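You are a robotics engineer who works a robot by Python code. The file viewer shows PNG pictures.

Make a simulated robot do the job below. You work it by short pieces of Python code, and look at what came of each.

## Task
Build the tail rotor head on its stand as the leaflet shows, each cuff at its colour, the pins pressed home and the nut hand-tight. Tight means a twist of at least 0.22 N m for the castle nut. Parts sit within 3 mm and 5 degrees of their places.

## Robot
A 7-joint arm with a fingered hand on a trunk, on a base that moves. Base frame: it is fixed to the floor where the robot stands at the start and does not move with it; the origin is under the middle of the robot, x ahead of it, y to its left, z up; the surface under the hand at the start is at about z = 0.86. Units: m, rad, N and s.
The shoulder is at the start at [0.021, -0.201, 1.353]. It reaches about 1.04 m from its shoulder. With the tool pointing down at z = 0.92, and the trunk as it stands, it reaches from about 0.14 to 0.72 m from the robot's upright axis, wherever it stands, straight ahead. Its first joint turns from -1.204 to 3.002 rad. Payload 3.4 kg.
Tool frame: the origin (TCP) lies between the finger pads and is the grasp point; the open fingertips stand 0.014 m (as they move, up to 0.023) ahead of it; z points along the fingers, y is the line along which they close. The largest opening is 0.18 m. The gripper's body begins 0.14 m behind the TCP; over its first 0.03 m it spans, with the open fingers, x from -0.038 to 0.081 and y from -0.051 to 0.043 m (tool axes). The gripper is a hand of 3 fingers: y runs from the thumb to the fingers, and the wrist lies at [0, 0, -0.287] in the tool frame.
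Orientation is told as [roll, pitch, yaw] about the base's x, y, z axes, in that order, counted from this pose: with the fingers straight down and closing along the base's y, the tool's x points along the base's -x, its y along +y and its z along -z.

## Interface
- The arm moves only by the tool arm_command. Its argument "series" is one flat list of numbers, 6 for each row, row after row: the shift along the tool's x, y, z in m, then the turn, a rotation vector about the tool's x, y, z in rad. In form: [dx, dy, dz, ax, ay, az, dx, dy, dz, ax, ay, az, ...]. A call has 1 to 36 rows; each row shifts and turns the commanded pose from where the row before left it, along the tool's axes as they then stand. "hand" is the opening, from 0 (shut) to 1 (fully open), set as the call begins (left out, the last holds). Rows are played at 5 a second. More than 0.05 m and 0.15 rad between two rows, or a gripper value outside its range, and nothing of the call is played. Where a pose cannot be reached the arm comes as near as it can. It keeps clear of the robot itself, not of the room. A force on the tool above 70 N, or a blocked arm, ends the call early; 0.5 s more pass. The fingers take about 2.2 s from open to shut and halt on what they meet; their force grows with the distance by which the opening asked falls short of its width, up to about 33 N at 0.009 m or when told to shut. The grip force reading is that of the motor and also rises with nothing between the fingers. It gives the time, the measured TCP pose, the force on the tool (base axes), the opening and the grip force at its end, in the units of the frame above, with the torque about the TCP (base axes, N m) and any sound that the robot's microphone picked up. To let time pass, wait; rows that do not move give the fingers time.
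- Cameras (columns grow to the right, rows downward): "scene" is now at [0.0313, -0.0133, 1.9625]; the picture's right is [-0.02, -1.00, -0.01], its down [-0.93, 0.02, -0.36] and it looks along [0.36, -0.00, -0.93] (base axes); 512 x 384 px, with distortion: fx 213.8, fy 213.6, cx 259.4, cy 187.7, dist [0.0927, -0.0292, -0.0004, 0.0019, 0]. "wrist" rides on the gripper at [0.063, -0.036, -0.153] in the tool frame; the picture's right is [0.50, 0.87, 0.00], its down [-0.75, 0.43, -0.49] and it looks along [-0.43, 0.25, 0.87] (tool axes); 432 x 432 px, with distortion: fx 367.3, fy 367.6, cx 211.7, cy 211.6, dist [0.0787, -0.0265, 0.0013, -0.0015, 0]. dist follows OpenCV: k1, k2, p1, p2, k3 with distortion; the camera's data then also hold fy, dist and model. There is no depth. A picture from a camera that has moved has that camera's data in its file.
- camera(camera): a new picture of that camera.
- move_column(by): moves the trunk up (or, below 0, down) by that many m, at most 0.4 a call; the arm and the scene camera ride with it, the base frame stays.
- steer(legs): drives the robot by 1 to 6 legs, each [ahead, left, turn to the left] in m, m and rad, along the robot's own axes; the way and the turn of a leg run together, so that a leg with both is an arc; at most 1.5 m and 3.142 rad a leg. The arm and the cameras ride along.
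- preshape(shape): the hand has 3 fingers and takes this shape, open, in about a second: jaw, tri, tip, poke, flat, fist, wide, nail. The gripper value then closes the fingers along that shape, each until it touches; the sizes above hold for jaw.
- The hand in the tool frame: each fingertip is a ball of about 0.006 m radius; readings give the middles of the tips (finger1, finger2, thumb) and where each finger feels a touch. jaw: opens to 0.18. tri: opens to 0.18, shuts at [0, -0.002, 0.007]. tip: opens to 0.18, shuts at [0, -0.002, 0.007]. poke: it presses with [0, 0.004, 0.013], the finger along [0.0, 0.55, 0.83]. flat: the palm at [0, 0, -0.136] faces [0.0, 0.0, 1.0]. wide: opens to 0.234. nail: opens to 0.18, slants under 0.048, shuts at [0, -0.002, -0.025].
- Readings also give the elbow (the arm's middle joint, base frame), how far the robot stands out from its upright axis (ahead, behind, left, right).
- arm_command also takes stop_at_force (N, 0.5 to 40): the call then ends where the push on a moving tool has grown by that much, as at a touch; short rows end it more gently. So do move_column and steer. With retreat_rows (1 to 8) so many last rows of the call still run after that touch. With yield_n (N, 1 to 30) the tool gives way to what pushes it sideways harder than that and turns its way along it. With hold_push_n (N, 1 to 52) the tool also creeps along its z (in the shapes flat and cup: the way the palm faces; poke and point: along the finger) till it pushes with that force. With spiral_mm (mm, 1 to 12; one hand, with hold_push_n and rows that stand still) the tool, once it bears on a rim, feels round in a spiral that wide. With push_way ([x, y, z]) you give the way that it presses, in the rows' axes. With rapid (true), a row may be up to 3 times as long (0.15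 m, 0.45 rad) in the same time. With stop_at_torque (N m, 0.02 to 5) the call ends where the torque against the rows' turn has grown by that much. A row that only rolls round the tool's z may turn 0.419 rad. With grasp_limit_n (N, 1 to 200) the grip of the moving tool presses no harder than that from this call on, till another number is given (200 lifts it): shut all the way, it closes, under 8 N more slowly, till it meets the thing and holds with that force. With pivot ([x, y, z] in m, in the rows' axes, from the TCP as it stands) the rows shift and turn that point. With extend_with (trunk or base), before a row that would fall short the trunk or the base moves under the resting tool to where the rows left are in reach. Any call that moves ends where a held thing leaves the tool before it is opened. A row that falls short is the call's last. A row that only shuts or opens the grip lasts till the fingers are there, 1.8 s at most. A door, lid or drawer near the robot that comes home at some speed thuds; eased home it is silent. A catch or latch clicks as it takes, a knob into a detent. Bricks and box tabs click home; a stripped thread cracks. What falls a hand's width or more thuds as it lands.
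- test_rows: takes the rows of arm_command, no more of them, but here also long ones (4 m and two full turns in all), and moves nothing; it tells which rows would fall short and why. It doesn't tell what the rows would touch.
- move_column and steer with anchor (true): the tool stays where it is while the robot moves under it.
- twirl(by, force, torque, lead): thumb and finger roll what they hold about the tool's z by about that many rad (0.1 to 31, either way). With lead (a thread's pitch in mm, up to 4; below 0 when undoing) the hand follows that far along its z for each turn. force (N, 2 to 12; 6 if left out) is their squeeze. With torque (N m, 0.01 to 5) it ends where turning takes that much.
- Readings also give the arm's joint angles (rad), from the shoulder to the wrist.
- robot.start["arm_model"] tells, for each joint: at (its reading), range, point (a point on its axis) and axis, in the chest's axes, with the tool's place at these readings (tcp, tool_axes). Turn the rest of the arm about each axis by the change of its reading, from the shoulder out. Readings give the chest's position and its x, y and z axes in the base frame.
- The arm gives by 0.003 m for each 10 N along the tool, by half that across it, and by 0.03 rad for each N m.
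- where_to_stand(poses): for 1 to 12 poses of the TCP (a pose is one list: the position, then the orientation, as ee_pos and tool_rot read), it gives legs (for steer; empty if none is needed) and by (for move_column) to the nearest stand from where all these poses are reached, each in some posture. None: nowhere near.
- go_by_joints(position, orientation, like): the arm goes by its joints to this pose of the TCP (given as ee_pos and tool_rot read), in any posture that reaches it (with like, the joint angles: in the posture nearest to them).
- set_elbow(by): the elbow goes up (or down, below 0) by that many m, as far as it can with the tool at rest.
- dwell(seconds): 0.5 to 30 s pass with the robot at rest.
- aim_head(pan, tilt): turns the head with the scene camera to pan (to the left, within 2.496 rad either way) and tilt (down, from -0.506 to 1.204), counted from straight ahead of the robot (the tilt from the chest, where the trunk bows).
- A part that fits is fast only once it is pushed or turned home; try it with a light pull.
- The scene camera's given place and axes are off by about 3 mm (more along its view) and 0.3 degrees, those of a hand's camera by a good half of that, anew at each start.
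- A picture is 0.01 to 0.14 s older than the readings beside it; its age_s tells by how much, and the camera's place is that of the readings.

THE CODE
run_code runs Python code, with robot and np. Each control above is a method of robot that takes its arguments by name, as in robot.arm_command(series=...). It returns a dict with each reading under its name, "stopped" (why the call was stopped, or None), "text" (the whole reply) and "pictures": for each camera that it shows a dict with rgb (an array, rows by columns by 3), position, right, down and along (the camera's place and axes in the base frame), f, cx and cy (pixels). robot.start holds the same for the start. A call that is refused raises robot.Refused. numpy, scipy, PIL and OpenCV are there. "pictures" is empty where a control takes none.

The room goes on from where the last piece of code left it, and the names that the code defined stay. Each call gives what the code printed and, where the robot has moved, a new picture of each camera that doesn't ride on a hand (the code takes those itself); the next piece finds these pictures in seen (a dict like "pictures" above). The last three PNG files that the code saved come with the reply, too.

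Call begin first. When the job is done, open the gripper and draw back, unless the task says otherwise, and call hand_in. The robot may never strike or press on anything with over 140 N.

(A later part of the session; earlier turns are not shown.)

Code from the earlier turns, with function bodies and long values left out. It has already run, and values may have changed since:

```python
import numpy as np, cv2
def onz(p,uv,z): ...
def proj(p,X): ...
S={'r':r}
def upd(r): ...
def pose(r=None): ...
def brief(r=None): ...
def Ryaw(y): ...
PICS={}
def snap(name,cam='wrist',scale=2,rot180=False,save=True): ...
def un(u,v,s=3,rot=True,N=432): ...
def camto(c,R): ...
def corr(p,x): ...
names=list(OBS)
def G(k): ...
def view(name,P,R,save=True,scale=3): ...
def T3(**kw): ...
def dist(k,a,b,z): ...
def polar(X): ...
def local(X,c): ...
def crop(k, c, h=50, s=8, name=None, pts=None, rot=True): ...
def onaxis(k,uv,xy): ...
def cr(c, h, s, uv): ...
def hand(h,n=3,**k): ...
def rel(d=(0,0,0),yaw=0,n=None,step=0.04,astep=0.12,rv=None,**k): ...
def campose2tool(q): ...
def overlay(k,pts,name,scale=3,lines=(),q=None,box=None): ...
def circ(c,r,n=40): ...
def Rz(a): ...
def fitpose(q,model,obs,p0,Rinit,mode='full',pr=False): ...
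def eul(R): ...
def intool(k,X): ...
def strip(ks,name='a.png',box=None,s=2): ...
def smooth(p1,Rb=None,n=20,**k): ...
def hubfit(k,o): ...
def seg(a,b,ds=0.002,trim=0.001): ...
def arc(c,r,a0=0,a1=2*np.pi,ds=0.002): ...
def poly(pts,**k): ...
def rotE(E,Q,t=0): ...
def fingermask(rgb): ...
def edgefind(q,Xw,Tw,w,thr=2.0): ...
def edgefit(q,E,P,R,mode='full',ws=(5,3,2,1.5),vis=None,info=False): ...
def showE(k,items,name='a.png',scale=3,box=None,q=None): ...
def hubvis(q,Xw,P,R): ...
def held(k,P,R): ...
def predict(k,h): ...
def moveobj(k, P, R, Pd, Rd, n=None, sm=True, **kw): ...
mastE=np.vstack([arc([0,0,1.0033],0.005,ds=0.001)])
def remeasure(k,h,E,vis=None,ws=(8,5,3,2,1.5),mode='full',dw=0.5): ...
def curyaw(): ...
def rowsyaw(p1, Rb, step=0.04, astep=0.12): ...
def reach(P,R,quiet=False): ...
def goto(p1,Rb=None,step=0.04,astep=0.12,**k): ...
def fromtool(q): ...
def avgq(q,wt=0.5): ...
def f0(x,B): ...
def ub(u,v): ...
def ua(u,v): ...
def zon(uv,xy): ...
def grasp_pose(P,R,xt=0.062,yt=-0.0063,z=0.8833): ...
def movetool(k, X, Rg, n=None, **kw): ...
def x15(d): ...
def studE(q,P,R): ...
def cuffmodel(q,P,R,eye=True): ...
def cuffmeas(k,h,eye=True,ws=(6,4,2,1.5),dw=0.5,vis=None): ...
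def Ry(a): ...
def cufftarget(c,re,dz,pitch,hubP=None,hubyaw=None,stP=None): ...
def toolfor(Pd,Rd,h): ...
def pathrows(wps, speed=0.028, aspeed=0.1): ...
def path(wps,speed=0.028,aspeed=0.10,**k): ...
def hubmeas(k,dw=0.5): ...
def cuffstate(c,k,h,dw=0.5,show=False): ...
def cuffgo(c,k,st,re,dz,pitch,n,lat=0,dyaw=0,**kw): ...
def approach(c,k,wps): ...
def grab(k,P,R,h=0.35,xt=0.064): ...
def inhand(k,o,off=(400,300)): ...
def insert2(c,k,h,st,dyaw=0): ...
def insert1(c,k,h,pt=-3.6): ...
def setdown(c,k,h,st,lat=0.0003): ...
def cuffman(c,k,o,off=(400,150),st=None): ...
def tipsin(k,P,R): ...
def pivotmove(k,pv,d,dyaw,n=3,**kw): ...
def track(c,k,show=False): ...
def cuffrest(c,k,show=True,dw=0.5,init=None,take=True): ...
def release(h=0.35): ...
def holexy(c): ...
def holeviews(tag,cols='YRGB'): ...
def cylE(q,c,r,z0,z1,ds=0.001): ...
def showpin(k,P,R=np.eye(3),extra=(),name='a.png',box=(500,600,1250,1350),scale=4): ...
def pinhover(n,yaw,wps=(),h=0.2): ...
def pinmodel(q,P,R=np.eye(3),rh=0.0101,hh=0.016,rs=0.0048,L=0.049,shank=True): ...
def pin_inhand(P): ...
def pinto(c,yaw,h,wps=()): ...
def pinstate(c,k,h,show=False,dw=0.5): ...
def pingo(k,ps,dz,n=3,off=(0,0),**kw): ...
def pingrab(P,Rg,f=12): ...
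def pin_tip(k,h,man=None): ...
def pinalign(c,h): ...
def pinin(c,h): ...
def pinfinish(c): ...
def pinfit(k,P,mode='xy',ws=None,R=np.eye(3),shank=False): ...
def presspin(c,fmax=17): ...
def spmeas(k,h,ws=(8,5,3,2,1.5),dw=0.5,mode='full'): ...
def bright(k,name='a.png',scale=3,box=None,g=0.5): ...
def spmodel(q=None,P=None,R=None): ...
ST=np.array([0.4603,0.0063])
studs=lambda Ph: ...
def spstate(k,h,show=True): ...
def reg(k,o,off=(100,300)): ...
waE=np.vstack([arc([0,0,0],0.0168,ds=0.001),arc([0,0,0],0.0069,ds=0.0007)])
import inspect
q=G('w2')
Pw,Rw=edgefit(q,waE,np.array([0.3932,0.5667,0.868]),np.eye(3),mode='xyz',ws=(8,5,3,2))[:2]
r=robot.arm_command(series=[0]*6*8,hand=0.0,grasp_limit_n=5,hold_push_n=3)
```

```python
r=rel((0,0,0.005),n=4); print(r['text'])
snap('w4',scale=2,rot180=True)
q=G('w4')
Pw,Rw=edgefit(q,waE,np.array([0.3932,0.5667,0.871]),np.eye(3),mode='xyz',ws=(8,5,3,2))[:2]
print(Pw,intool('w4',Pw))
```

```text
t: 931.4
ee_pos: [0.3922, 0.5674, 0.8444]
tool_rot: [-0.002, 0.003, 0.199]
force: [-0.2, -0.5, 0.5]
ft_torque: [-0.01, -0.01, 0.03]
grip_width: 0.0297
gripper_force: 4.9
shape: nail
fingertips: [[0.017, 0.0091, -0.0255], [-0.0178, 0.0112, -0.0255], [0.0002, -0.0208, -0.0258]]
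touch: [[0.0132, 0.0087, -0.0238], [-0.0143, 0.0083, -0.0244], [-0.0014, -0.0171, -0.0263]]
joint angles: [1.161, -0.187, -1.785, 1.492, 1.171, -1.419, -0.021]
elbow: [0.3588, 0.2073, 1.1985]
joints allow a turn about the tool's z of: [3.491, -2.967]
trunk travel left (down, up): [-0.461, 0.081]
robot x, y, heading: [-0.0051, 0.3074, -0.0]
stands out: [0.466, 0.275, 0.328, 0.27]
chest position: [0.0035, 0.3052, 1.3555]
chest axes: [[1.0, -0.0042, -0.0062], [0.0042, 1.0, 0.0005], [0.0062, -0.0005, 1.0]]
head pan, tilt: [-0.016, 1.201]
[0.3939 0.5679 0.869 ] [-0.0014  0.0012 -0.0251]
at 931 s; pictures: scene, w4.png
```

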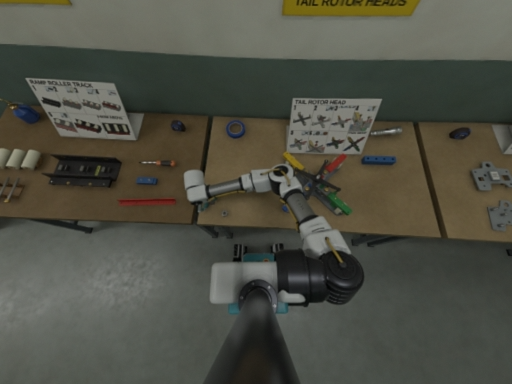

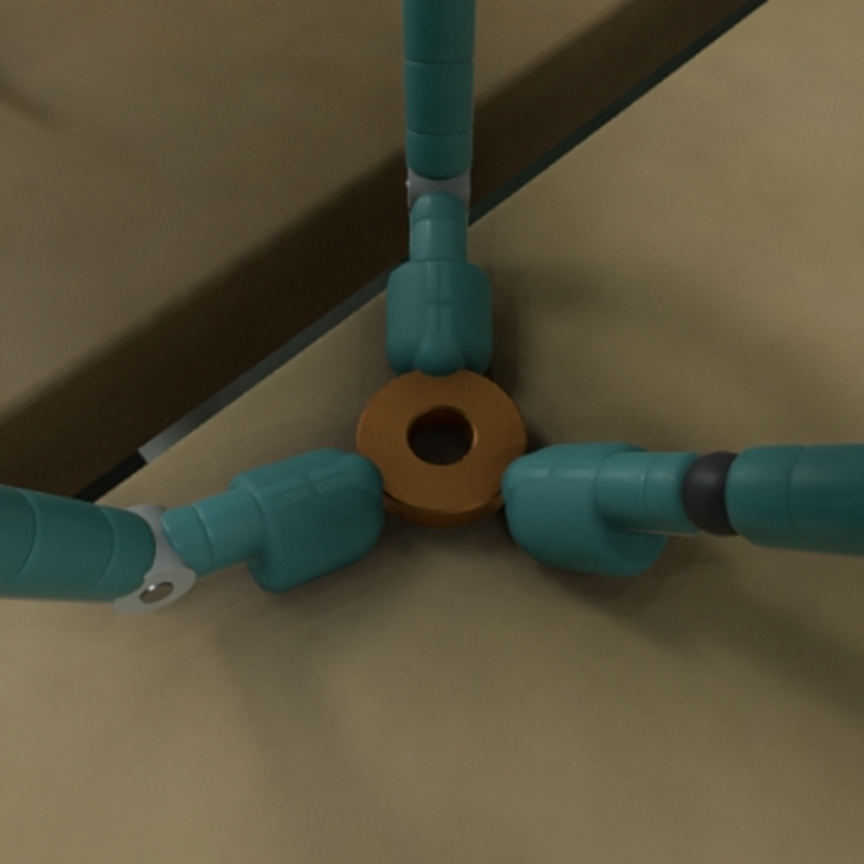

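```python
r=rel((0,0,0.006),n=4); brief()
snap('w5',scale=2,rot180=True,save=False)
r=robot.dwell(seconds=12); upd(r); print(r['text'])
snap('w6',scale=2,rot180=True)
for k in ['w3','w4','w5','w6']:
    q=G(k); p,R=campose2tool(PICS[k])[:2]
    Pw,Rw=edgefit(q,waE,p+R@np.array([-0.001,0.001,-0.0253]),np.eye(3),mode='xyz',ws=(5,3,2))[:2]
    print(k,Pw,intool(k,Pw))
a=PICS['w4']['rgb'].astype(float); b=PICS['w6']['rgb'].astype(float)
from PIL import Image
im=np.hstack([a[160:270,155:265],b[160:270,155:265]]).astype(np.uint8)
Image.fromarray(im[::-1,::-1]).resize((1320,660),Image.BICUBIC).save('b.png')
```

```text
t 932.4 pos [0.3924, 0.5672, 0.8497] rot [0.0, 0.001, 0.199] F [0.5, 1.1, -0.2] T [-0.02, 0.02, 0.0] w 0.0297 gf 5.2 stop None
t: 944.4
ee_pos: [0.3925, 0.5671, 0.8501]
tool_rot: [-0.002, 0.003, 0.199]
force: [-0.5, -0.7, -0.6]
mean force: [-0.07, 0.01, -0.61]
ft_torque: [0.0, -0.01, 0.01]
grip_width: 0.0284
gripper_force: 5.3
shape: nail
fingertips: [[0.017, 0.0091, -0.0255], [-0.0176, 0.0109, -0.0256], [0.0004, -0.0194, -0.0255]]
touch: [[0.0129, 0.0089, -0.0239], [-0.0142, 0.0088, -0.0248], [-0.001, -0.0153, -0.0256]]
joint angles: [1.168, -0.185, -1.775, 1.501, 1.178, -1.428, -0.017]
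elbow: [0.3582, 0.2053, 1.2003]
trunk travel left (down, up): [-0.461, 0.081]
robot x, y, heading: [-0.0051, 0.3074, -0.0]
stands out: [0.466, 0.275, 0.328, 0.27]
chest position: [0.0035, 0.3053, 1.3555]
chest axes: [[1.0, -0.0042, -0.0063], [0.0042, 1.0, 0.0005], [0.0063, -0.0005, 1.0]]
head pan, tilt: [-0.016, 1.201]
w3 [0.3924 0.5684 0.8695] [-0.0002  0.0006 -0.0275]
w4 [0.3939 0.5679 0.869 ] [-0.0014  0.0012 -0.0251]
w5 [0.3931 0.5689 0.876 ] [-0.001   0.0007 -0.0263]
w6 [0.3929 0.5693 0.8759] [-0.0008  0.0014 -0.0259]
at 944 s; pictures: scene, w6.png, b.png
```

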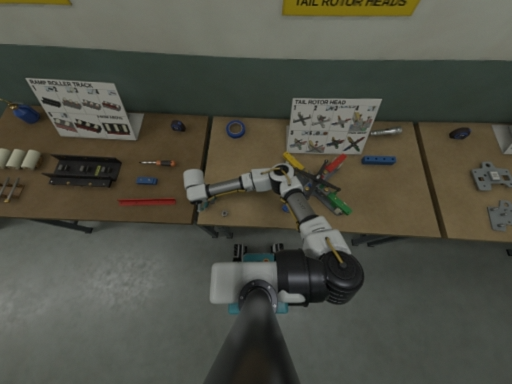

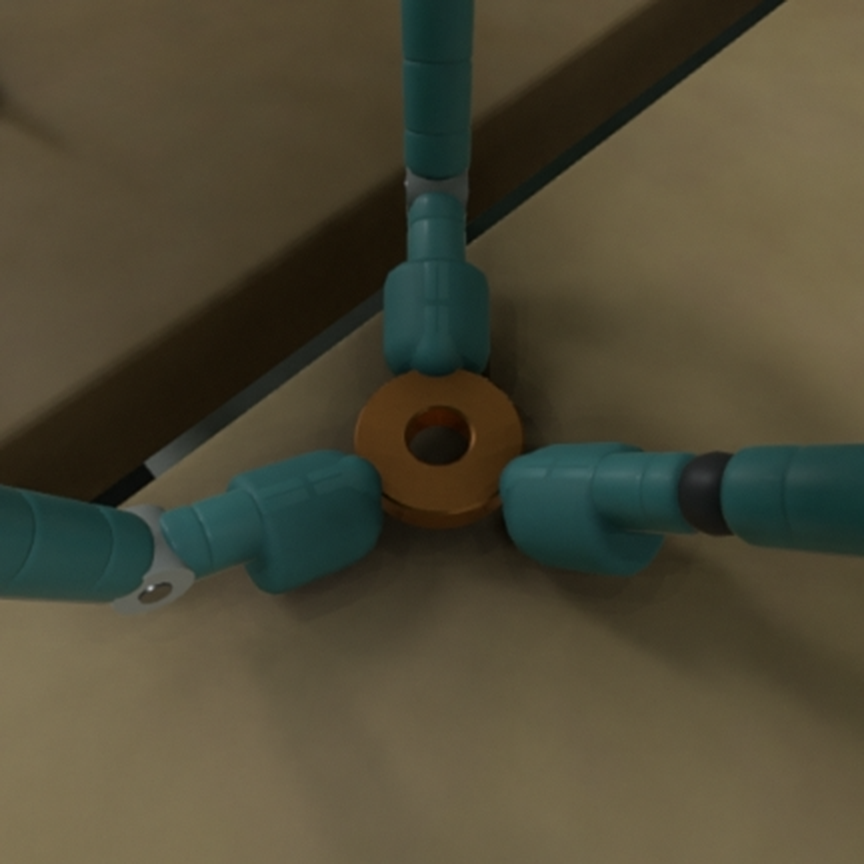

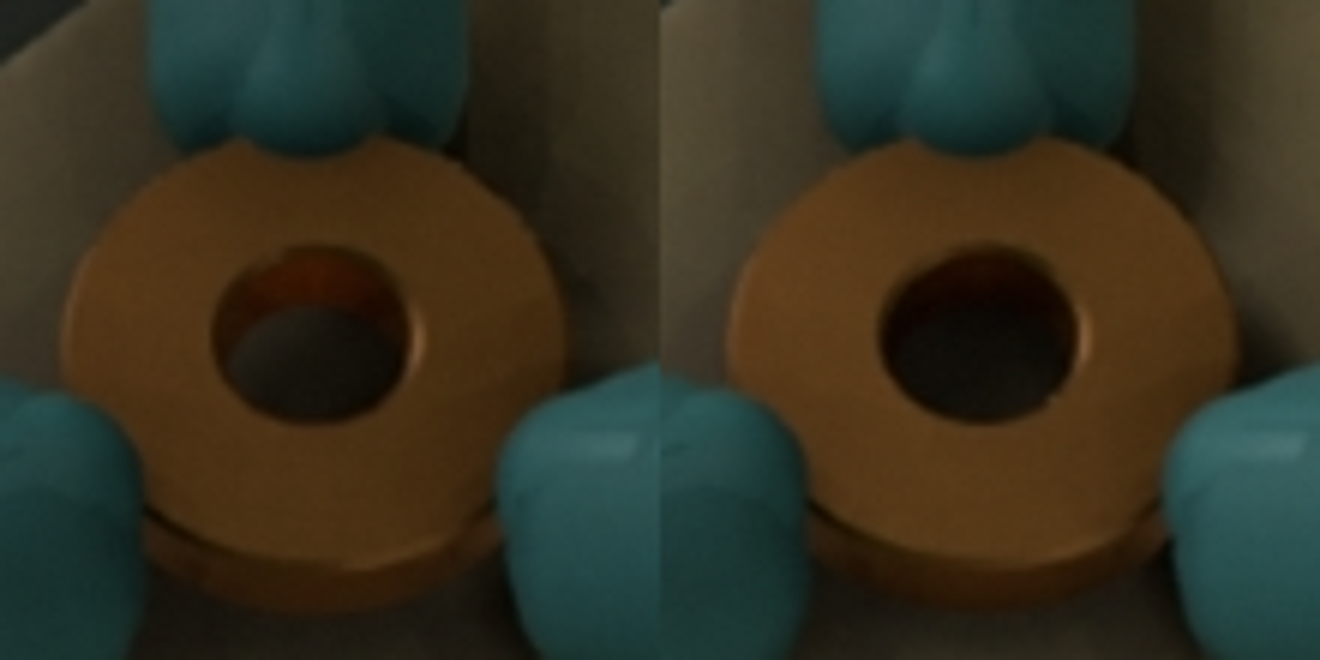

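```python
for i in range(4):
    r=robot.dwell(seconds=6); upd(r); print(r['t'] if 't' in r else '', r['grip_width'], r['gripper_force'], r['fingertips'], r.get('touch'))
snap('w7',scale=2,rot180=True,save=False)
a=PICS['w6']['rgb'].astype(float); b=PICS['w7']['rgb'].astype(float)
im=np.hstack([a[160:270,155:265][::-1,::-1],b[160:270,155:265][::-1,::-1]]).astype(np.uint8)
Image.fromarray(im).resize((1320,660),Image.BICUBIC).save('b.png')
```

```text
950.4 0.0286 5.2 [[0.017, 0.0091, -0.0255], [-0.018, 0.0098, -0.0251], [0.0004, -0.0194, -0.0255]] [[0.0135, 0.0086, -0.0255], [-0.0137, 0.0089, -0.0252], [-0.0014, -0.0152, -0.0259]]
956.4 0.0288 5.0 [[0.0176, 0.0118, -0.0246], [-0.0178, 0.0114, -0.0239], [0.0, -0.0202, -0.0256]] [[0.0116, 0.0094, -0.0241], [-0.0155, 0.0092, -0.0243], [-0.0011, -0.0161, -0.0263]]
962.4 0.0295 4.7 [[0.0167, 0.0109, -0.0243], [-0.0186, 0.0109, -0.0248], [-0.0003, -0.0211, -0.0255]] [[0.0126, 0.0093, -0.0249], [-0.0139, 0.0084, -0.0248], [-0.0014, -0.015, -0.025]]
968.4 0.0296 4.9 [[0.0167, 0.0109, -0.0243], [-0.0183, 0.0104, -0.0258], [-0.0003, -0.0211, -0.0255]] [[0.0129, 0.0096, -0.0251], [-0.0139, 0.0091, -0.0248], [-0.001, -0.0162, -0.0262]]
at 968 s; pictures: scene, b.png
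```

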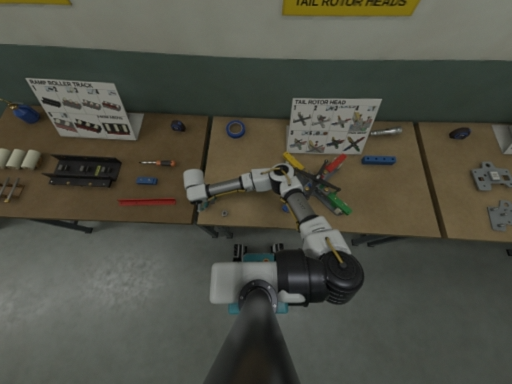

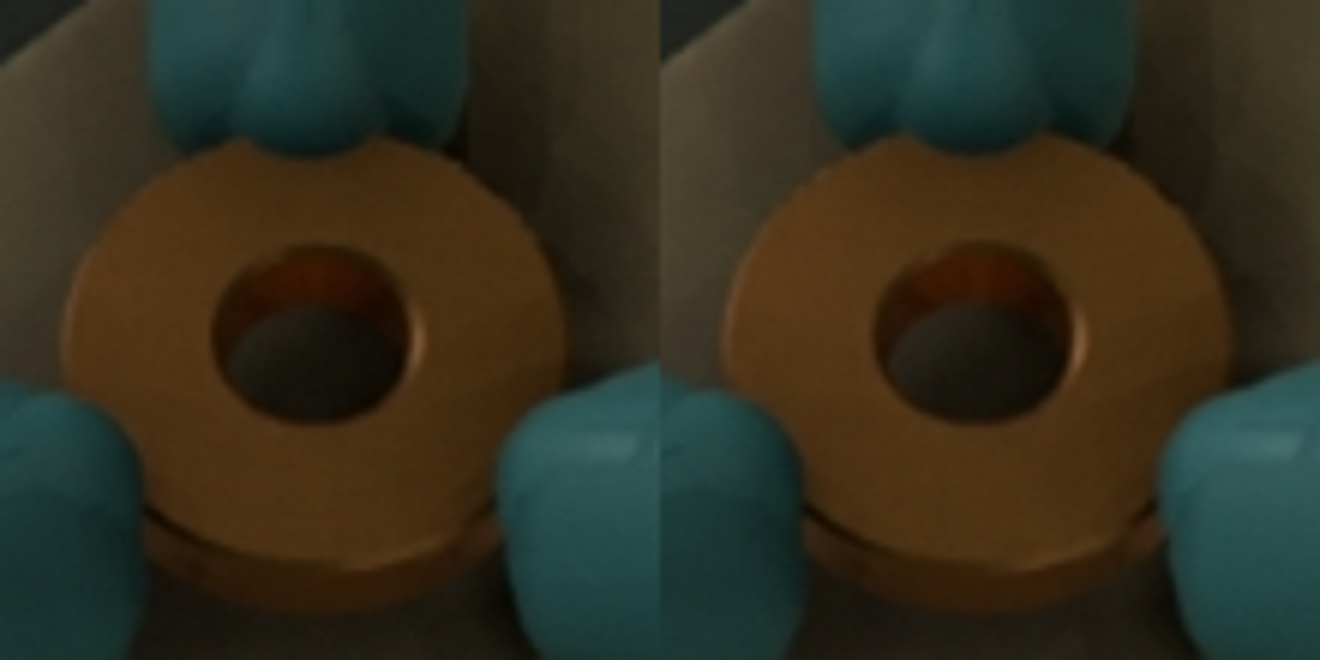

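```python
R0=Ryaw(0.2)
ok=path([(np.array([0.3925,0.567,0.87]),R0)],speed=0.007); brief()
ok=path([(np.array([0.40,0.56,0.92]),R0),(np.array([0.43,0.40,0.96]),R0),(np.array([0.46,0.25,1.03]),R0)],speed=0.016); print(ok); brief()
print(S['r'].get('touch'))
snap('w8',scale=2,rot180=True)
```

```text
t 970.3 pos [0.3918, 0.5669, 0.8703] rot [-0.004, 0.004, -0.001] F [1.0, 0.5, -0.7] T [0.0, 0.0, 0.01] w 0.0296 gf 5.4 stop None
True
t 977.1 pos [0.3972, 0.2419, 1.0294] rot [-0.002, 0.001, -0.001] F [1.0, 1.1, -0.3] T [-0.01, 0.02, 0.05] w 0.0296 gf 5.2 stop None
[[0.0119, 0.0093, -0.0254], [-0.0151, 0.0093, -0.0251], [-0.0008, -0.0164, -0.0251]]
at 977 s; pictures: scene, w8.png
```

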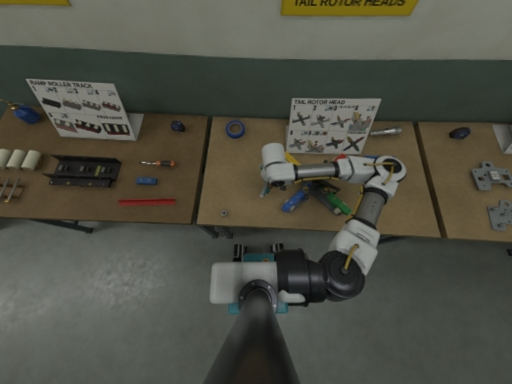

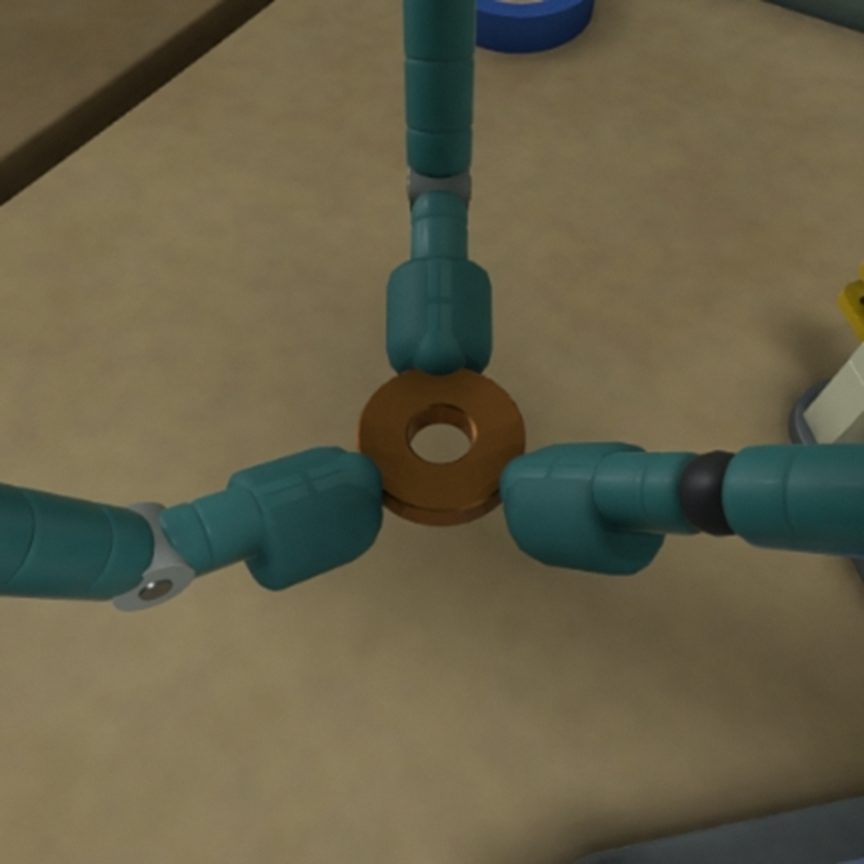

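```python
R0=np.diag([-1.,1.,-1.])
import types,builtins,dis
used={}
for n_,f_ in list(globals().items()):
    if isinstance(f_,types.FunctionType) and f_.__code__.co_filename.startswith('code'):
        def names(co):
            s=set(i.argval for i in dis.get_instructions(co) if i.opname=='LOAD_GLOBAL')
            for c in co.co_consts:
                if isinstance(c,types.CodeType): s|=names(c)
            return s
        for g_ in names(f_.__code__):
            if g_ in globals() and not isinstance(globals()[g_],(types.FunctionType,types.ModuleType,type)):
                used.setdefault(g_,[]).append(n_)
print(used)
print(pose(), Ryaw(0.0), curyaw())
```

```text
{'R0': ['rpy2R', 'R2rpy', 'pin_inhand', 'pin_tip'], 'S': ['upd', 'pose', 'brief', 'snap', 'curyaw', 'cuffstate', 'setdown', 'tipsin', 'track', 'pinstate', 'presspin', 'pinin', 'spstate'], 'robot': ['cmd', 'trial', 'snap', 'reach', 'view', 'remeasure', 'cuffmeas', 'path', 'hubmeas', 'approach', 'grab', 'holeviews', 'pinhover', 'pingrab', 'spmeas', 'spstate'], 'PICS': ['snap', 'G', 'crop', 'overlay', 'intool', 'strip', 'hubfit', 'held', 'predict', 'moveobj', 'movetool', 'tipsin', 'pivotmove', 'pin_inhand', 'presspin', 'pin_tip', 'bright'], 'cam_t': ['campose', 'camto', 'look', 'f'], 'cam_R': ['campose', 'look', 'f'], 'HE': ['G'], 'ST': ['polar', 'local', 'hubfit', 'cufftarget', 'hubmeas', 'cuffrest', 'cuffman', 'holexy', 'holeviews', 'spstate', 'reg'], 'AZ': ['local', 'hubfit', 'cufftarget', 'holexy'], 'CR': ['campose2tool', 'fromtool'], 'CT': ['campose2tool', 'fromtool'], 'HM': ['hubfit', 'holeviews', 'pinstate', 'presspin', 'pinfinish'], 'ALL': ['f0'], 'ks': ['f0'], 'nm': ['f0'], 'Ph': ['zon'], 'ZH': ['cufftarget', 'hubmeas', 'cuffrest', 'cuffman', 'holeviews', 'pinto', 'spstate', 'reg'], 'HY': ['cufftarget',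 'hubmeas', 'cuffrest', 'cuffman', 'holexy', 'holeviews', 'spstate'], 'HE_': ['hubmeas', 'cuffstate', 'cuffrest', 'cuffman', 'holeviews', 'pinstate', 'spstate'], 'OFF': ['cuffrest', 'track'], 'CPose': ['approach'], 'cuffE': ['approach', 'grab'], 'hb': ['grab', 'inhand'], 'CM': ['inhand', 'cuffman'], 'ZP': ['pinhover'], 'PIN': ['pinhover'], 'FC': ['pingrab'], 'spE': ['spmodel'], 'STUD': ['studs'], 'SAZ': ['spstate'], 'AM': ['reg']}
(array([0.3972, 0.2419, 1.0294]), array([[-1.   ,  0.001, -0.001],
       [ 0.001,  1.   , -0.002],
       [ 0.001, -0.002, -1.   ]])) [[-1.  0.  0.]
 [ 0.  1.  0.]
 [ 0.  0. -1.]] -0.001
at 977 s; pictures: none, as the robot has not moved
```

```python
ok=path([(np.array([0.45,0.15,1.035]),Ryaw(0.0)),(np.array([0.4603,0.0063,1.03]),Ryaw(0.0))],speed=0.016); print(ok); brief()
print(S['r']['text'])
snap('w9',scale=3,rot180=True)
```

```text
True
t 981.4 pos [0.4612, 0.0059, 1.0282] rot [0.005, -0.006, 0.0] F [1.0, -1.1, 0.2] T [0.0, -0.02, 0.03] w 0.0292 gf 4.6 stop None
t: 981.4
ee_pos: [0.4612, 0.0059, 1.0282]
tool_rot: [0.005, -0.006, 0.0]
force: [1.0, -1.1, 0.2]
ft_torque: [0.0, -0.02, 0.03]
grip_width: 0.0292
gripper_force: 4.6
shape: nail
fingertips: [[0.0167, 0.0109, -0.0243], [-0.0185, 0.0105, -0.0252], [0.0004, -0.0202, -0.0271]]
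touch: [[0.0131, 0.0089, -0.0251], [-0.0139, 0.0093, -0.025], [-0.0012, -0.0155, -0.0246]]
joint angles: [1.381, 1.19, -1.457, 2.224, 1.466, -1.557, -0.546]
elbow: [0.186, -0.2417, 1.3227]
joints allow a turn about the tool's z of: [3.491, -2.443]
trunk travel left (down, up): [-0.461, 0.081]
robot x, y, heading: [-0.0051, 0.3074, -0.0]
stands out: [0.545, 0.278, 0.26, 0.626]
chest position: [0.0033, 0.2991, 1.3556]
chest axes: [[1.0, -0.0041, -0.0059], [0.0042, 1.0, 0.0053], [0.0059, -0.0053, 1.0]]
head pan, tilt: [-0.016, 1.201]
at 981 s; pictures: scene, w9.png
```

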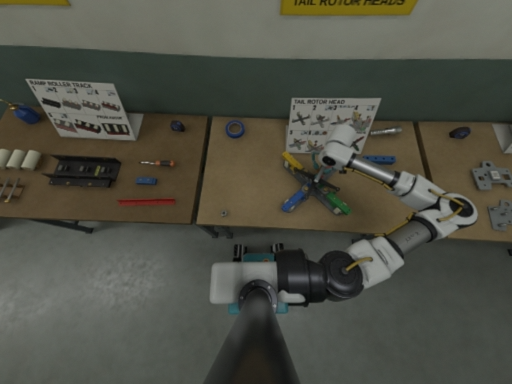

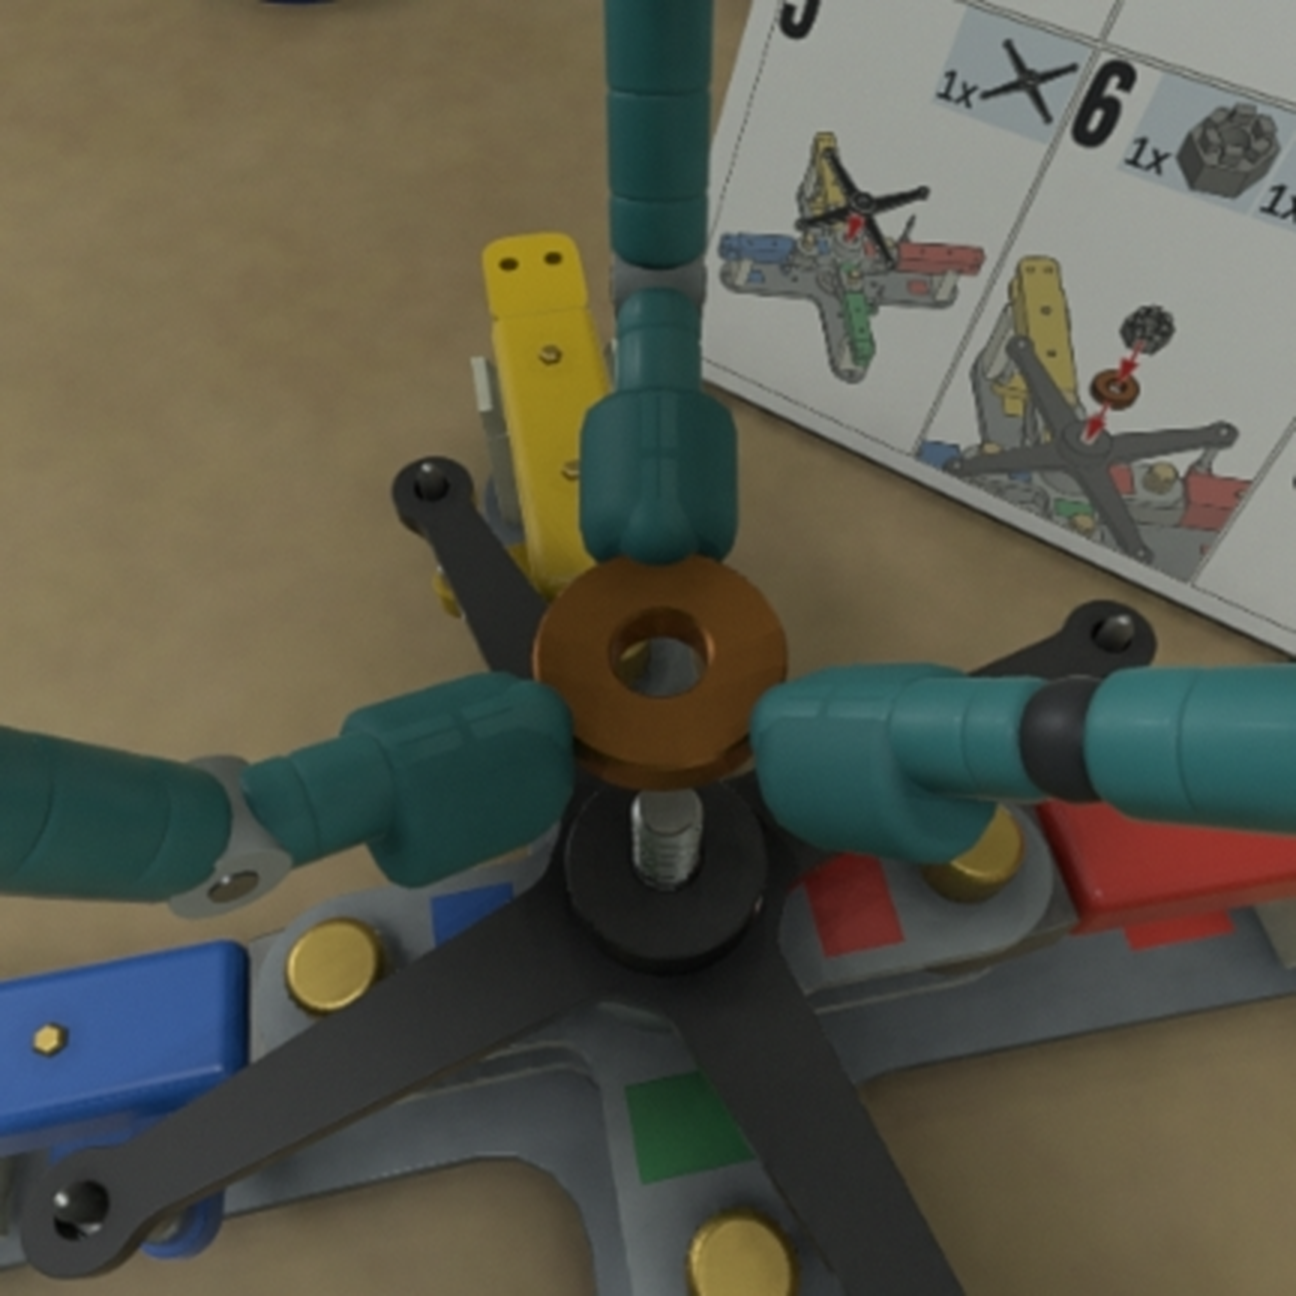

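```python
def circ(r,z,a0=0,a1=360,n=48):
    t=np.radians(np.linspace(a0,a1,n)); return np.c_[r*np.cos(t),r*np.sin(t),np.full(n,z)]
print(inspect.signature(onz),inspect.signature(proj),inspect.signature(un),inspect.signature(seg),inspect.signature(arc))
print(type(waE), [np.shape(x) for x in waE] if isinstance(waE,(list,tuple)) else np.shape(waE))
print(type(mastE), [np.shape(x) for x in mastE] if isinstance(mastE,(list,tuple)) else np.shape(mastE))
q=G('w9')
pt,Rt=campose2tool(PICS['w9'])[:2]
Pw,Rw=edgefit(q,waE,pt+Rt@np.array([-0.001,0.001,-0.026]),np.eye(3),mode='xyz',ws=(5,3,2))[:2]
print('washer',Pw,intool('w9',Pw))
from PIL import ImageDraw
def crop3(k,box,sc=3,name='c.png',curves=()):
    # box in 3x rot180 px ; curves: list of Nx3 base pts
    im=Image.fromarray(PICS[k]['rgb'][::-1,::-1]).resize((432*3*sc,432*3*sc),Image.BICUBIC).crop([v*sc for v in box])
    im=Image.fromarray((255*(np.asarray(im)/255.)**0.7).astype(np.uint8))
    d=ImageDraw.Draw(im); qq=G(k)
    for C in curves:
        for X in C:
            u,v=np.ravel(proj(qq,X))[:2]
            x=((431-u+0.5)*3-box[0])*sc; y=((431-v+0.5)*3-box[1])*sc
            d.ellipse([x-1.2,y-1.2,x+1.2,y+1.2],fill=(255,0,0))
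    im.save(name)
c0=np.array([ST[0],ST[1],0])
crop3('w9',(480,520,860,1000),2,'c.png',[circ(0.019,0.984)+c0,circ(0.006,1.0059)+c0,circ(0.006,0.984)+c0,circ(0.01685,0)+Pw,circ(0.0069,0)+Pw])
```

```text
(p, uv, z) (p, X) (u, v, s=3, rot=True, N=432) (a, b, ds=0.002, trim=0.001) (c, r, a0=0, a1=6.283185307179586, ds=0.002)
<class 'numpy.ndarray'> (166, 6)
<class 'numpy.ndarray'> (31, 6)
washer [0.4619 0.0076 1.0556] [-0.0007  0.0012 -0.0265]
at 981 s; pictures: c.png
```

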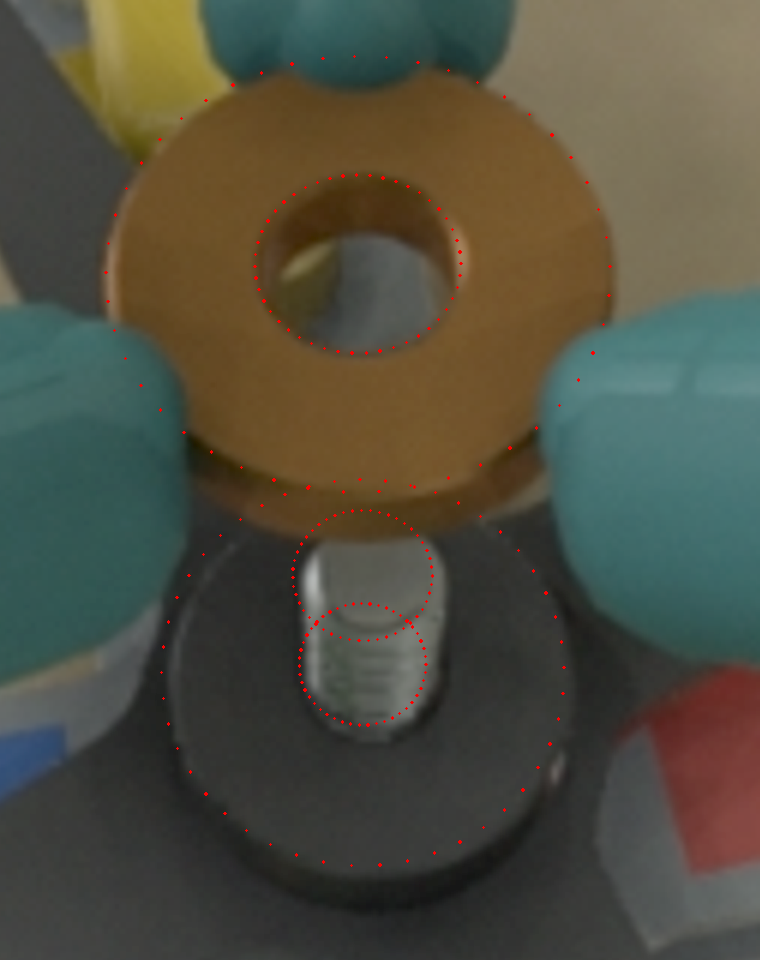

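```python
r=rel((-0.0012,-0.002,-0.036),n=12,stop_at_force=3); print(r['text'])
snap('w10',scale=3,rot180=True,save=False)
def wmeas(k):
    q=G(k); pt,Rt=campose2tool(PICS[k])[:2]
    Pw,Rw=edgefit(q,waE,pt+Rt@np.array([-0.001,0.001,-0.026]),np.eye(3),mode='xyz',ws=(5,3,2))[:2]
    print('washer',Pw,intool(k,Pw)); return Pw
Pw=wmeas('w10')
crop3('w10',(480,520,860,1000),2,'c.png',[circ(0.019,0.984)+c0,circ(0.006,1.0059)+c0,circ(0.006,0.984)+c0,circ(0.01685,0)+Pw,circ(0.0069,0)+Pw])
```

```text
t: 984.3
ee_pos: [0.4588, 0.0051, 0.994]
tool_rot: [0.005, -0.006, 0.0]
force: [0.0, -0.3, -0.3]
ft_torque: [0.01, -0.02, -0.01]
grip_width: 0.0292
gripper_force: 4.6
shape: nail
fingertips: [[0.0167, 0.0109, -0.0243], [-0.0185, 0.0105, -0.0252], [0.0004, -0.0202, -0.0271]]
touch: [[0.0131, 0.0095, -0.0254], [-0.0143, 0.0092, -0.0252], [-0.0016, -0.0159, -0.0251]]
joint angles: [1.316, 1.189, -1.487, 2.21, 1.393, -1.499, -0.55]
elbow: [0.187, -0.2413, 1.3126]
joints allow a turn about the tool's z of: [3.491, -2.443]
trunk travel left (down, up): [-0.461, 0.081]
robot x, y, heading: [-0.0051, 0.3074, -0.0]
stands out: [0.544, 0.278, 0.26, 0.625]
chest position: [0.0033, 0.2991, 1.3556]
chest axes: [[1.0, -0.0041, -0.0058], [0.0042, 1.0, 0.0052], [0.0058, -0.0053, 1.0]]
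head pan, tilt: [-0.016, 1.201]
washer [0.4596 0.0063 1.021 ] [-0.0007  0.001  -0.0267]
at 984 s; pictures: scene, c.png
```

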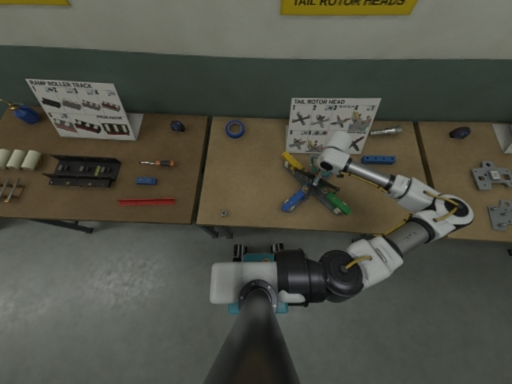

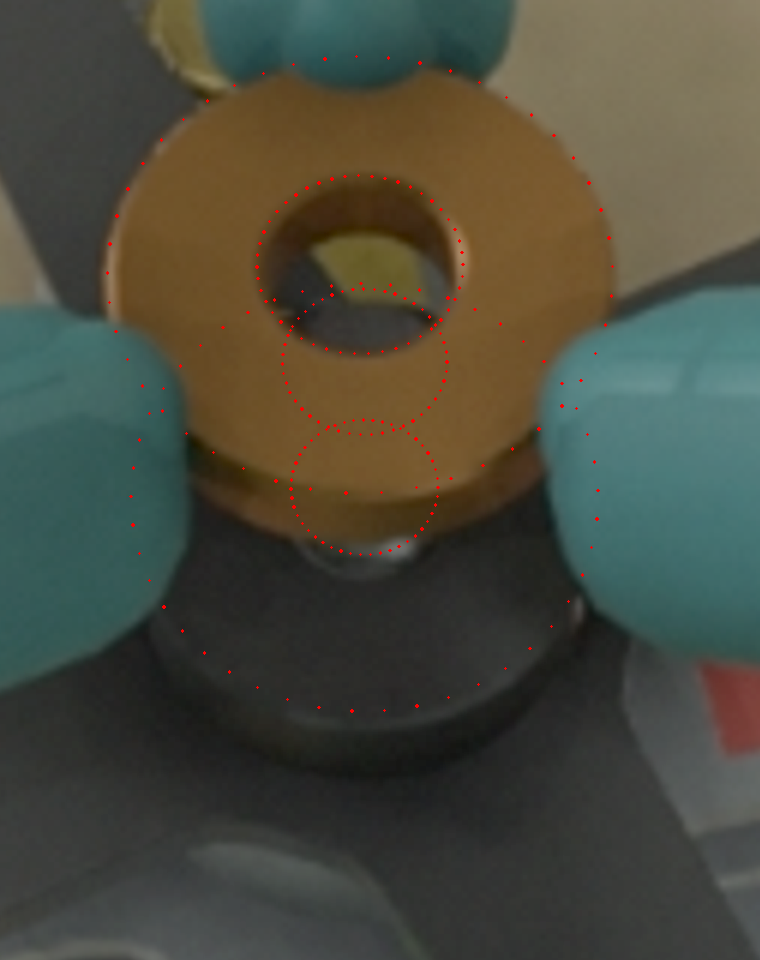

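```python
r=rel((-0.0002,-0.0003,-0.013),n=13,stop_at_force=1.5); print(r['text'])
snap('w11',scale=3,rot180=True,save=False)
Pw=wmeas('w11')
crop3('w11',(480,520,860,1000),2,'c.png',[circ(0.019,0.984)+c0,circ(0.006,1.0059)+c0,circ(0.01685,0)+Pw,circ(0.0069,0)+Pw])
```

```text
t: 987.7
ee_pos: [0.4595, 0.0054, 0.9799]
tool_rot: [0.004, -0.006, 0.0]
force: [0.2, -0.7, -1.2]
ft_torque: [-0.03, 0.01, -0.01]
grip_width: 0.0292
gripper_force: 4.9
shape: nail
fingertips: [[0.0167, 0.0109, -0.0243], [-0.0185, 0.0105, -0.0252], [0.0004, -0.0202, -0.0271]]
touch: [[0.0128, 0.0091, -0.0247], [-0.0151, 0.0089, -0.025], [-0.0007, -0.0157, -0.0254]]
joint angles: [1.292, 1.182, -1.497, 2.201, 1.365, -1.478, -0.55]
elbow: [0.1873, -0.2408, 1.3087]
joints allow a turn about the tool's z of: [3.491, -2.443]
trunk travel left (down, up): [-0.461, 0.081]
robot x, y, heading: [-0.0051, 0.3074, -0.0]
stands out: [0.544, 0.278, 0.26, 0.624]
chest position: [0.0032, 0.2991, 1.3556]
chest axes: [[1.0, -0.0041, -0.0058], [0.0042, 1.0, 0.0052], [0.0058, -0.0053, 1.0]]
head pan, tilt: [-0.016, 1.201]
washer [0.4601 0.0069 1.0082] [-0.0001  0.0007 -0.0274]
at 988 s; pictures: scene, c.png
```

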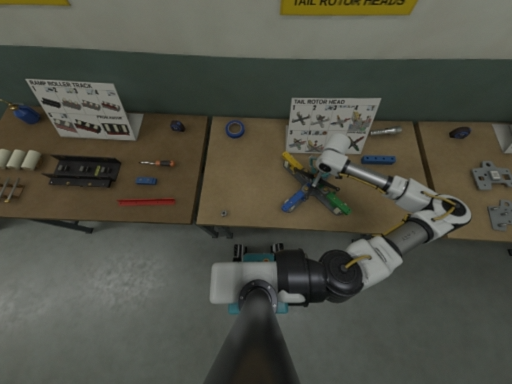

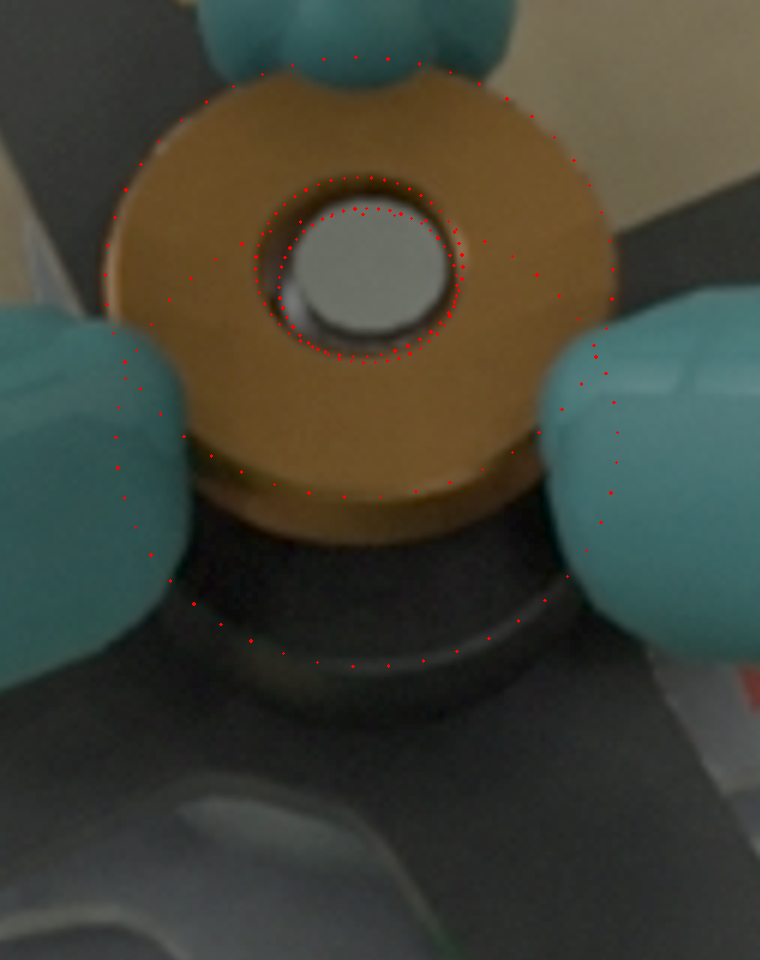

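```python
r=rel((0.0002,-0.0005,-0.006),n=6,stop_at_force=2); brief()
r=rel((0,0,-0.015),n=15,stop_at_force=2); print(r['text'])
snap('w12',scale=3,rot180=True,save=False)
Pw=wmeas('w12')
crop3('w12',(480,470,860,950),2,'c.png',[circ(0.019,0.984)+c0,circ(0.006,1.0059)+c0,circ(0.01685,0)+Pw,circ(0.0069,0)+Pw])
```

```text
t 989.3 pos [0.4601, 0.0048, 0.9744] rot [0.004, -0.006, 0.0] F [-0.1, 0.3, -0.9] T [-0.02, 0.0, 0.0] w 0.0293 gf 4.1 stop None
t: 992.4
ee_pos: [0.4591, 0.0041, 0.9657]
tool_rot: [0.004, -0.006, 0.0]
force: [-0.4, -0.1, -0.8]
ft_torque: [-0.02, -0.02, -0.02]
grip_width: 0.0295
gripper_force: 5.4
shape: nail
fingertips: [[0.0178, 0.0096, -0.0251], [-0.0186, 0.0097, -0.025], [0.0004, -0.0202, -0.0271]]
touch: [[0.0123, 0.0095, -0.024], [-0.0147, 0.0089, -0.0251], [-0.0013, -0.0166, -0.0256]]
joint angles: [1.264, 1.178, -1.51, 2.189, 1.335, -1.454, -0.555]
elbow: [0.1874, -0.2368, 1.3024]
joints allow a turn about the tool's z of: [3.491, -2.443]
trunk travel left (down, up): [-0.46, 0.082]
robot x, y, heading: [-0.0051, 0.3074, -0.0]
stands out: [0.544, 0.278, 0.26, 0.623]
chest position: [0.0032, 0.2993, 1.3556]
chest axes: [[1.0, -0.0041, -0.0058], [0.0042, 1.0, 0.0051], [0.0058, -0.0051, 1.0]]
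head pan, tilt: [-0.016, 1.201]
stopped in row 13: the force on the tool changed by as much as was asked; the commanded pose now lies on the row's line, as far along as the tool got
washer [0.4585 0.0046 0.9931] [ 0.0003  0.0002 -0.029 ]
at 992 s; pictures: scene, c.png
```

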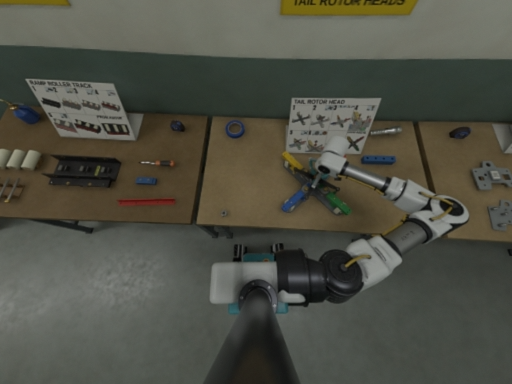

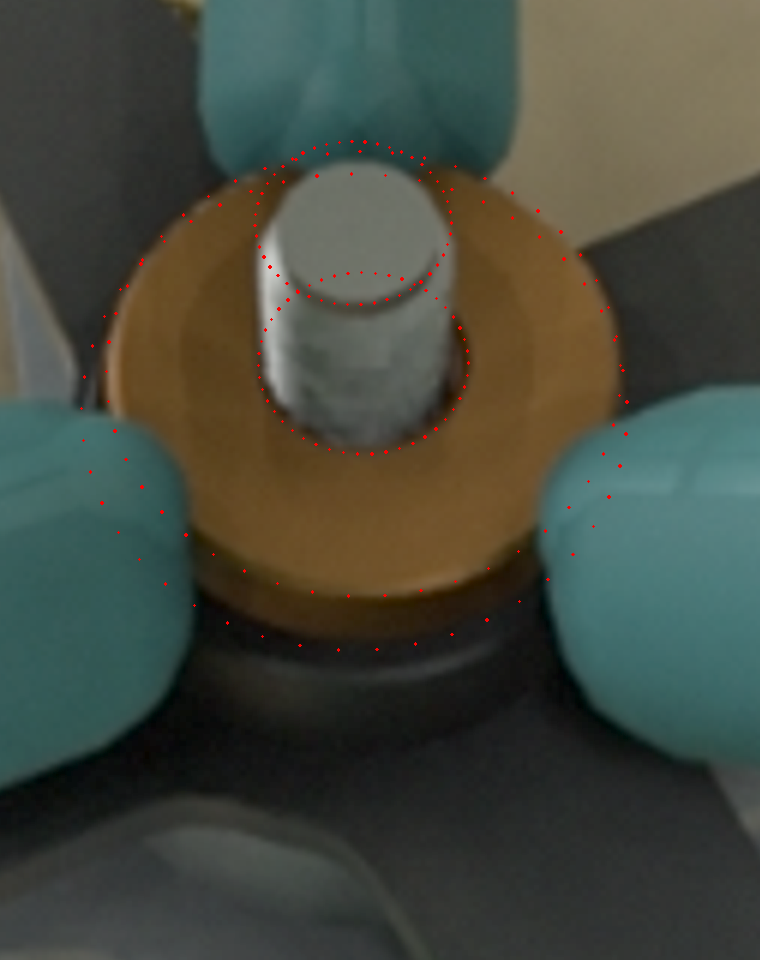

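```python
r=hand(0.24,4); brief()
r=rel((0,0,0.012),n=4); brief()
snap('w13',scale=3,rot180=True,save=False)
r=rel((0,0,0.055),n=6); brief()
snap('w14',scale=3,rot180=True)
crop3('w13',(480,470,860,950),2,'c.png',[circ(0.019,0.984)+c0,circ(0.006,1.0059)+c0,circ(0.01685,0.9915)+c0])
```

```text
t 994.2 pos [0.4593, 0.004, 0.9653] rot [0.004, -0.006, 0.0] F [-0.4, 0.1, 0.7] T [0.01, 0.0, 0.01] w 0.0431 gf 0.1 stop None
t 995.5 pos [0.4591, 0.0047, 0.9765] rot [0.004, -0.006, 0.0] F [-0.4, 0.3, -0.6] T [-0.01, -0.04, -0.03] w 0.0431 gf 0.1 stop None
t 997.1 pos [0.46, 0.0041, 1.0323] rot [0.005, -0.008, -0.001] F [-0.1, -1.0, 0.3] T [0.02, -0.01, -0.01] w 0.0431 gf 0.1 stop None
at 997 s; pictures: scene, w14.png, c.png
```

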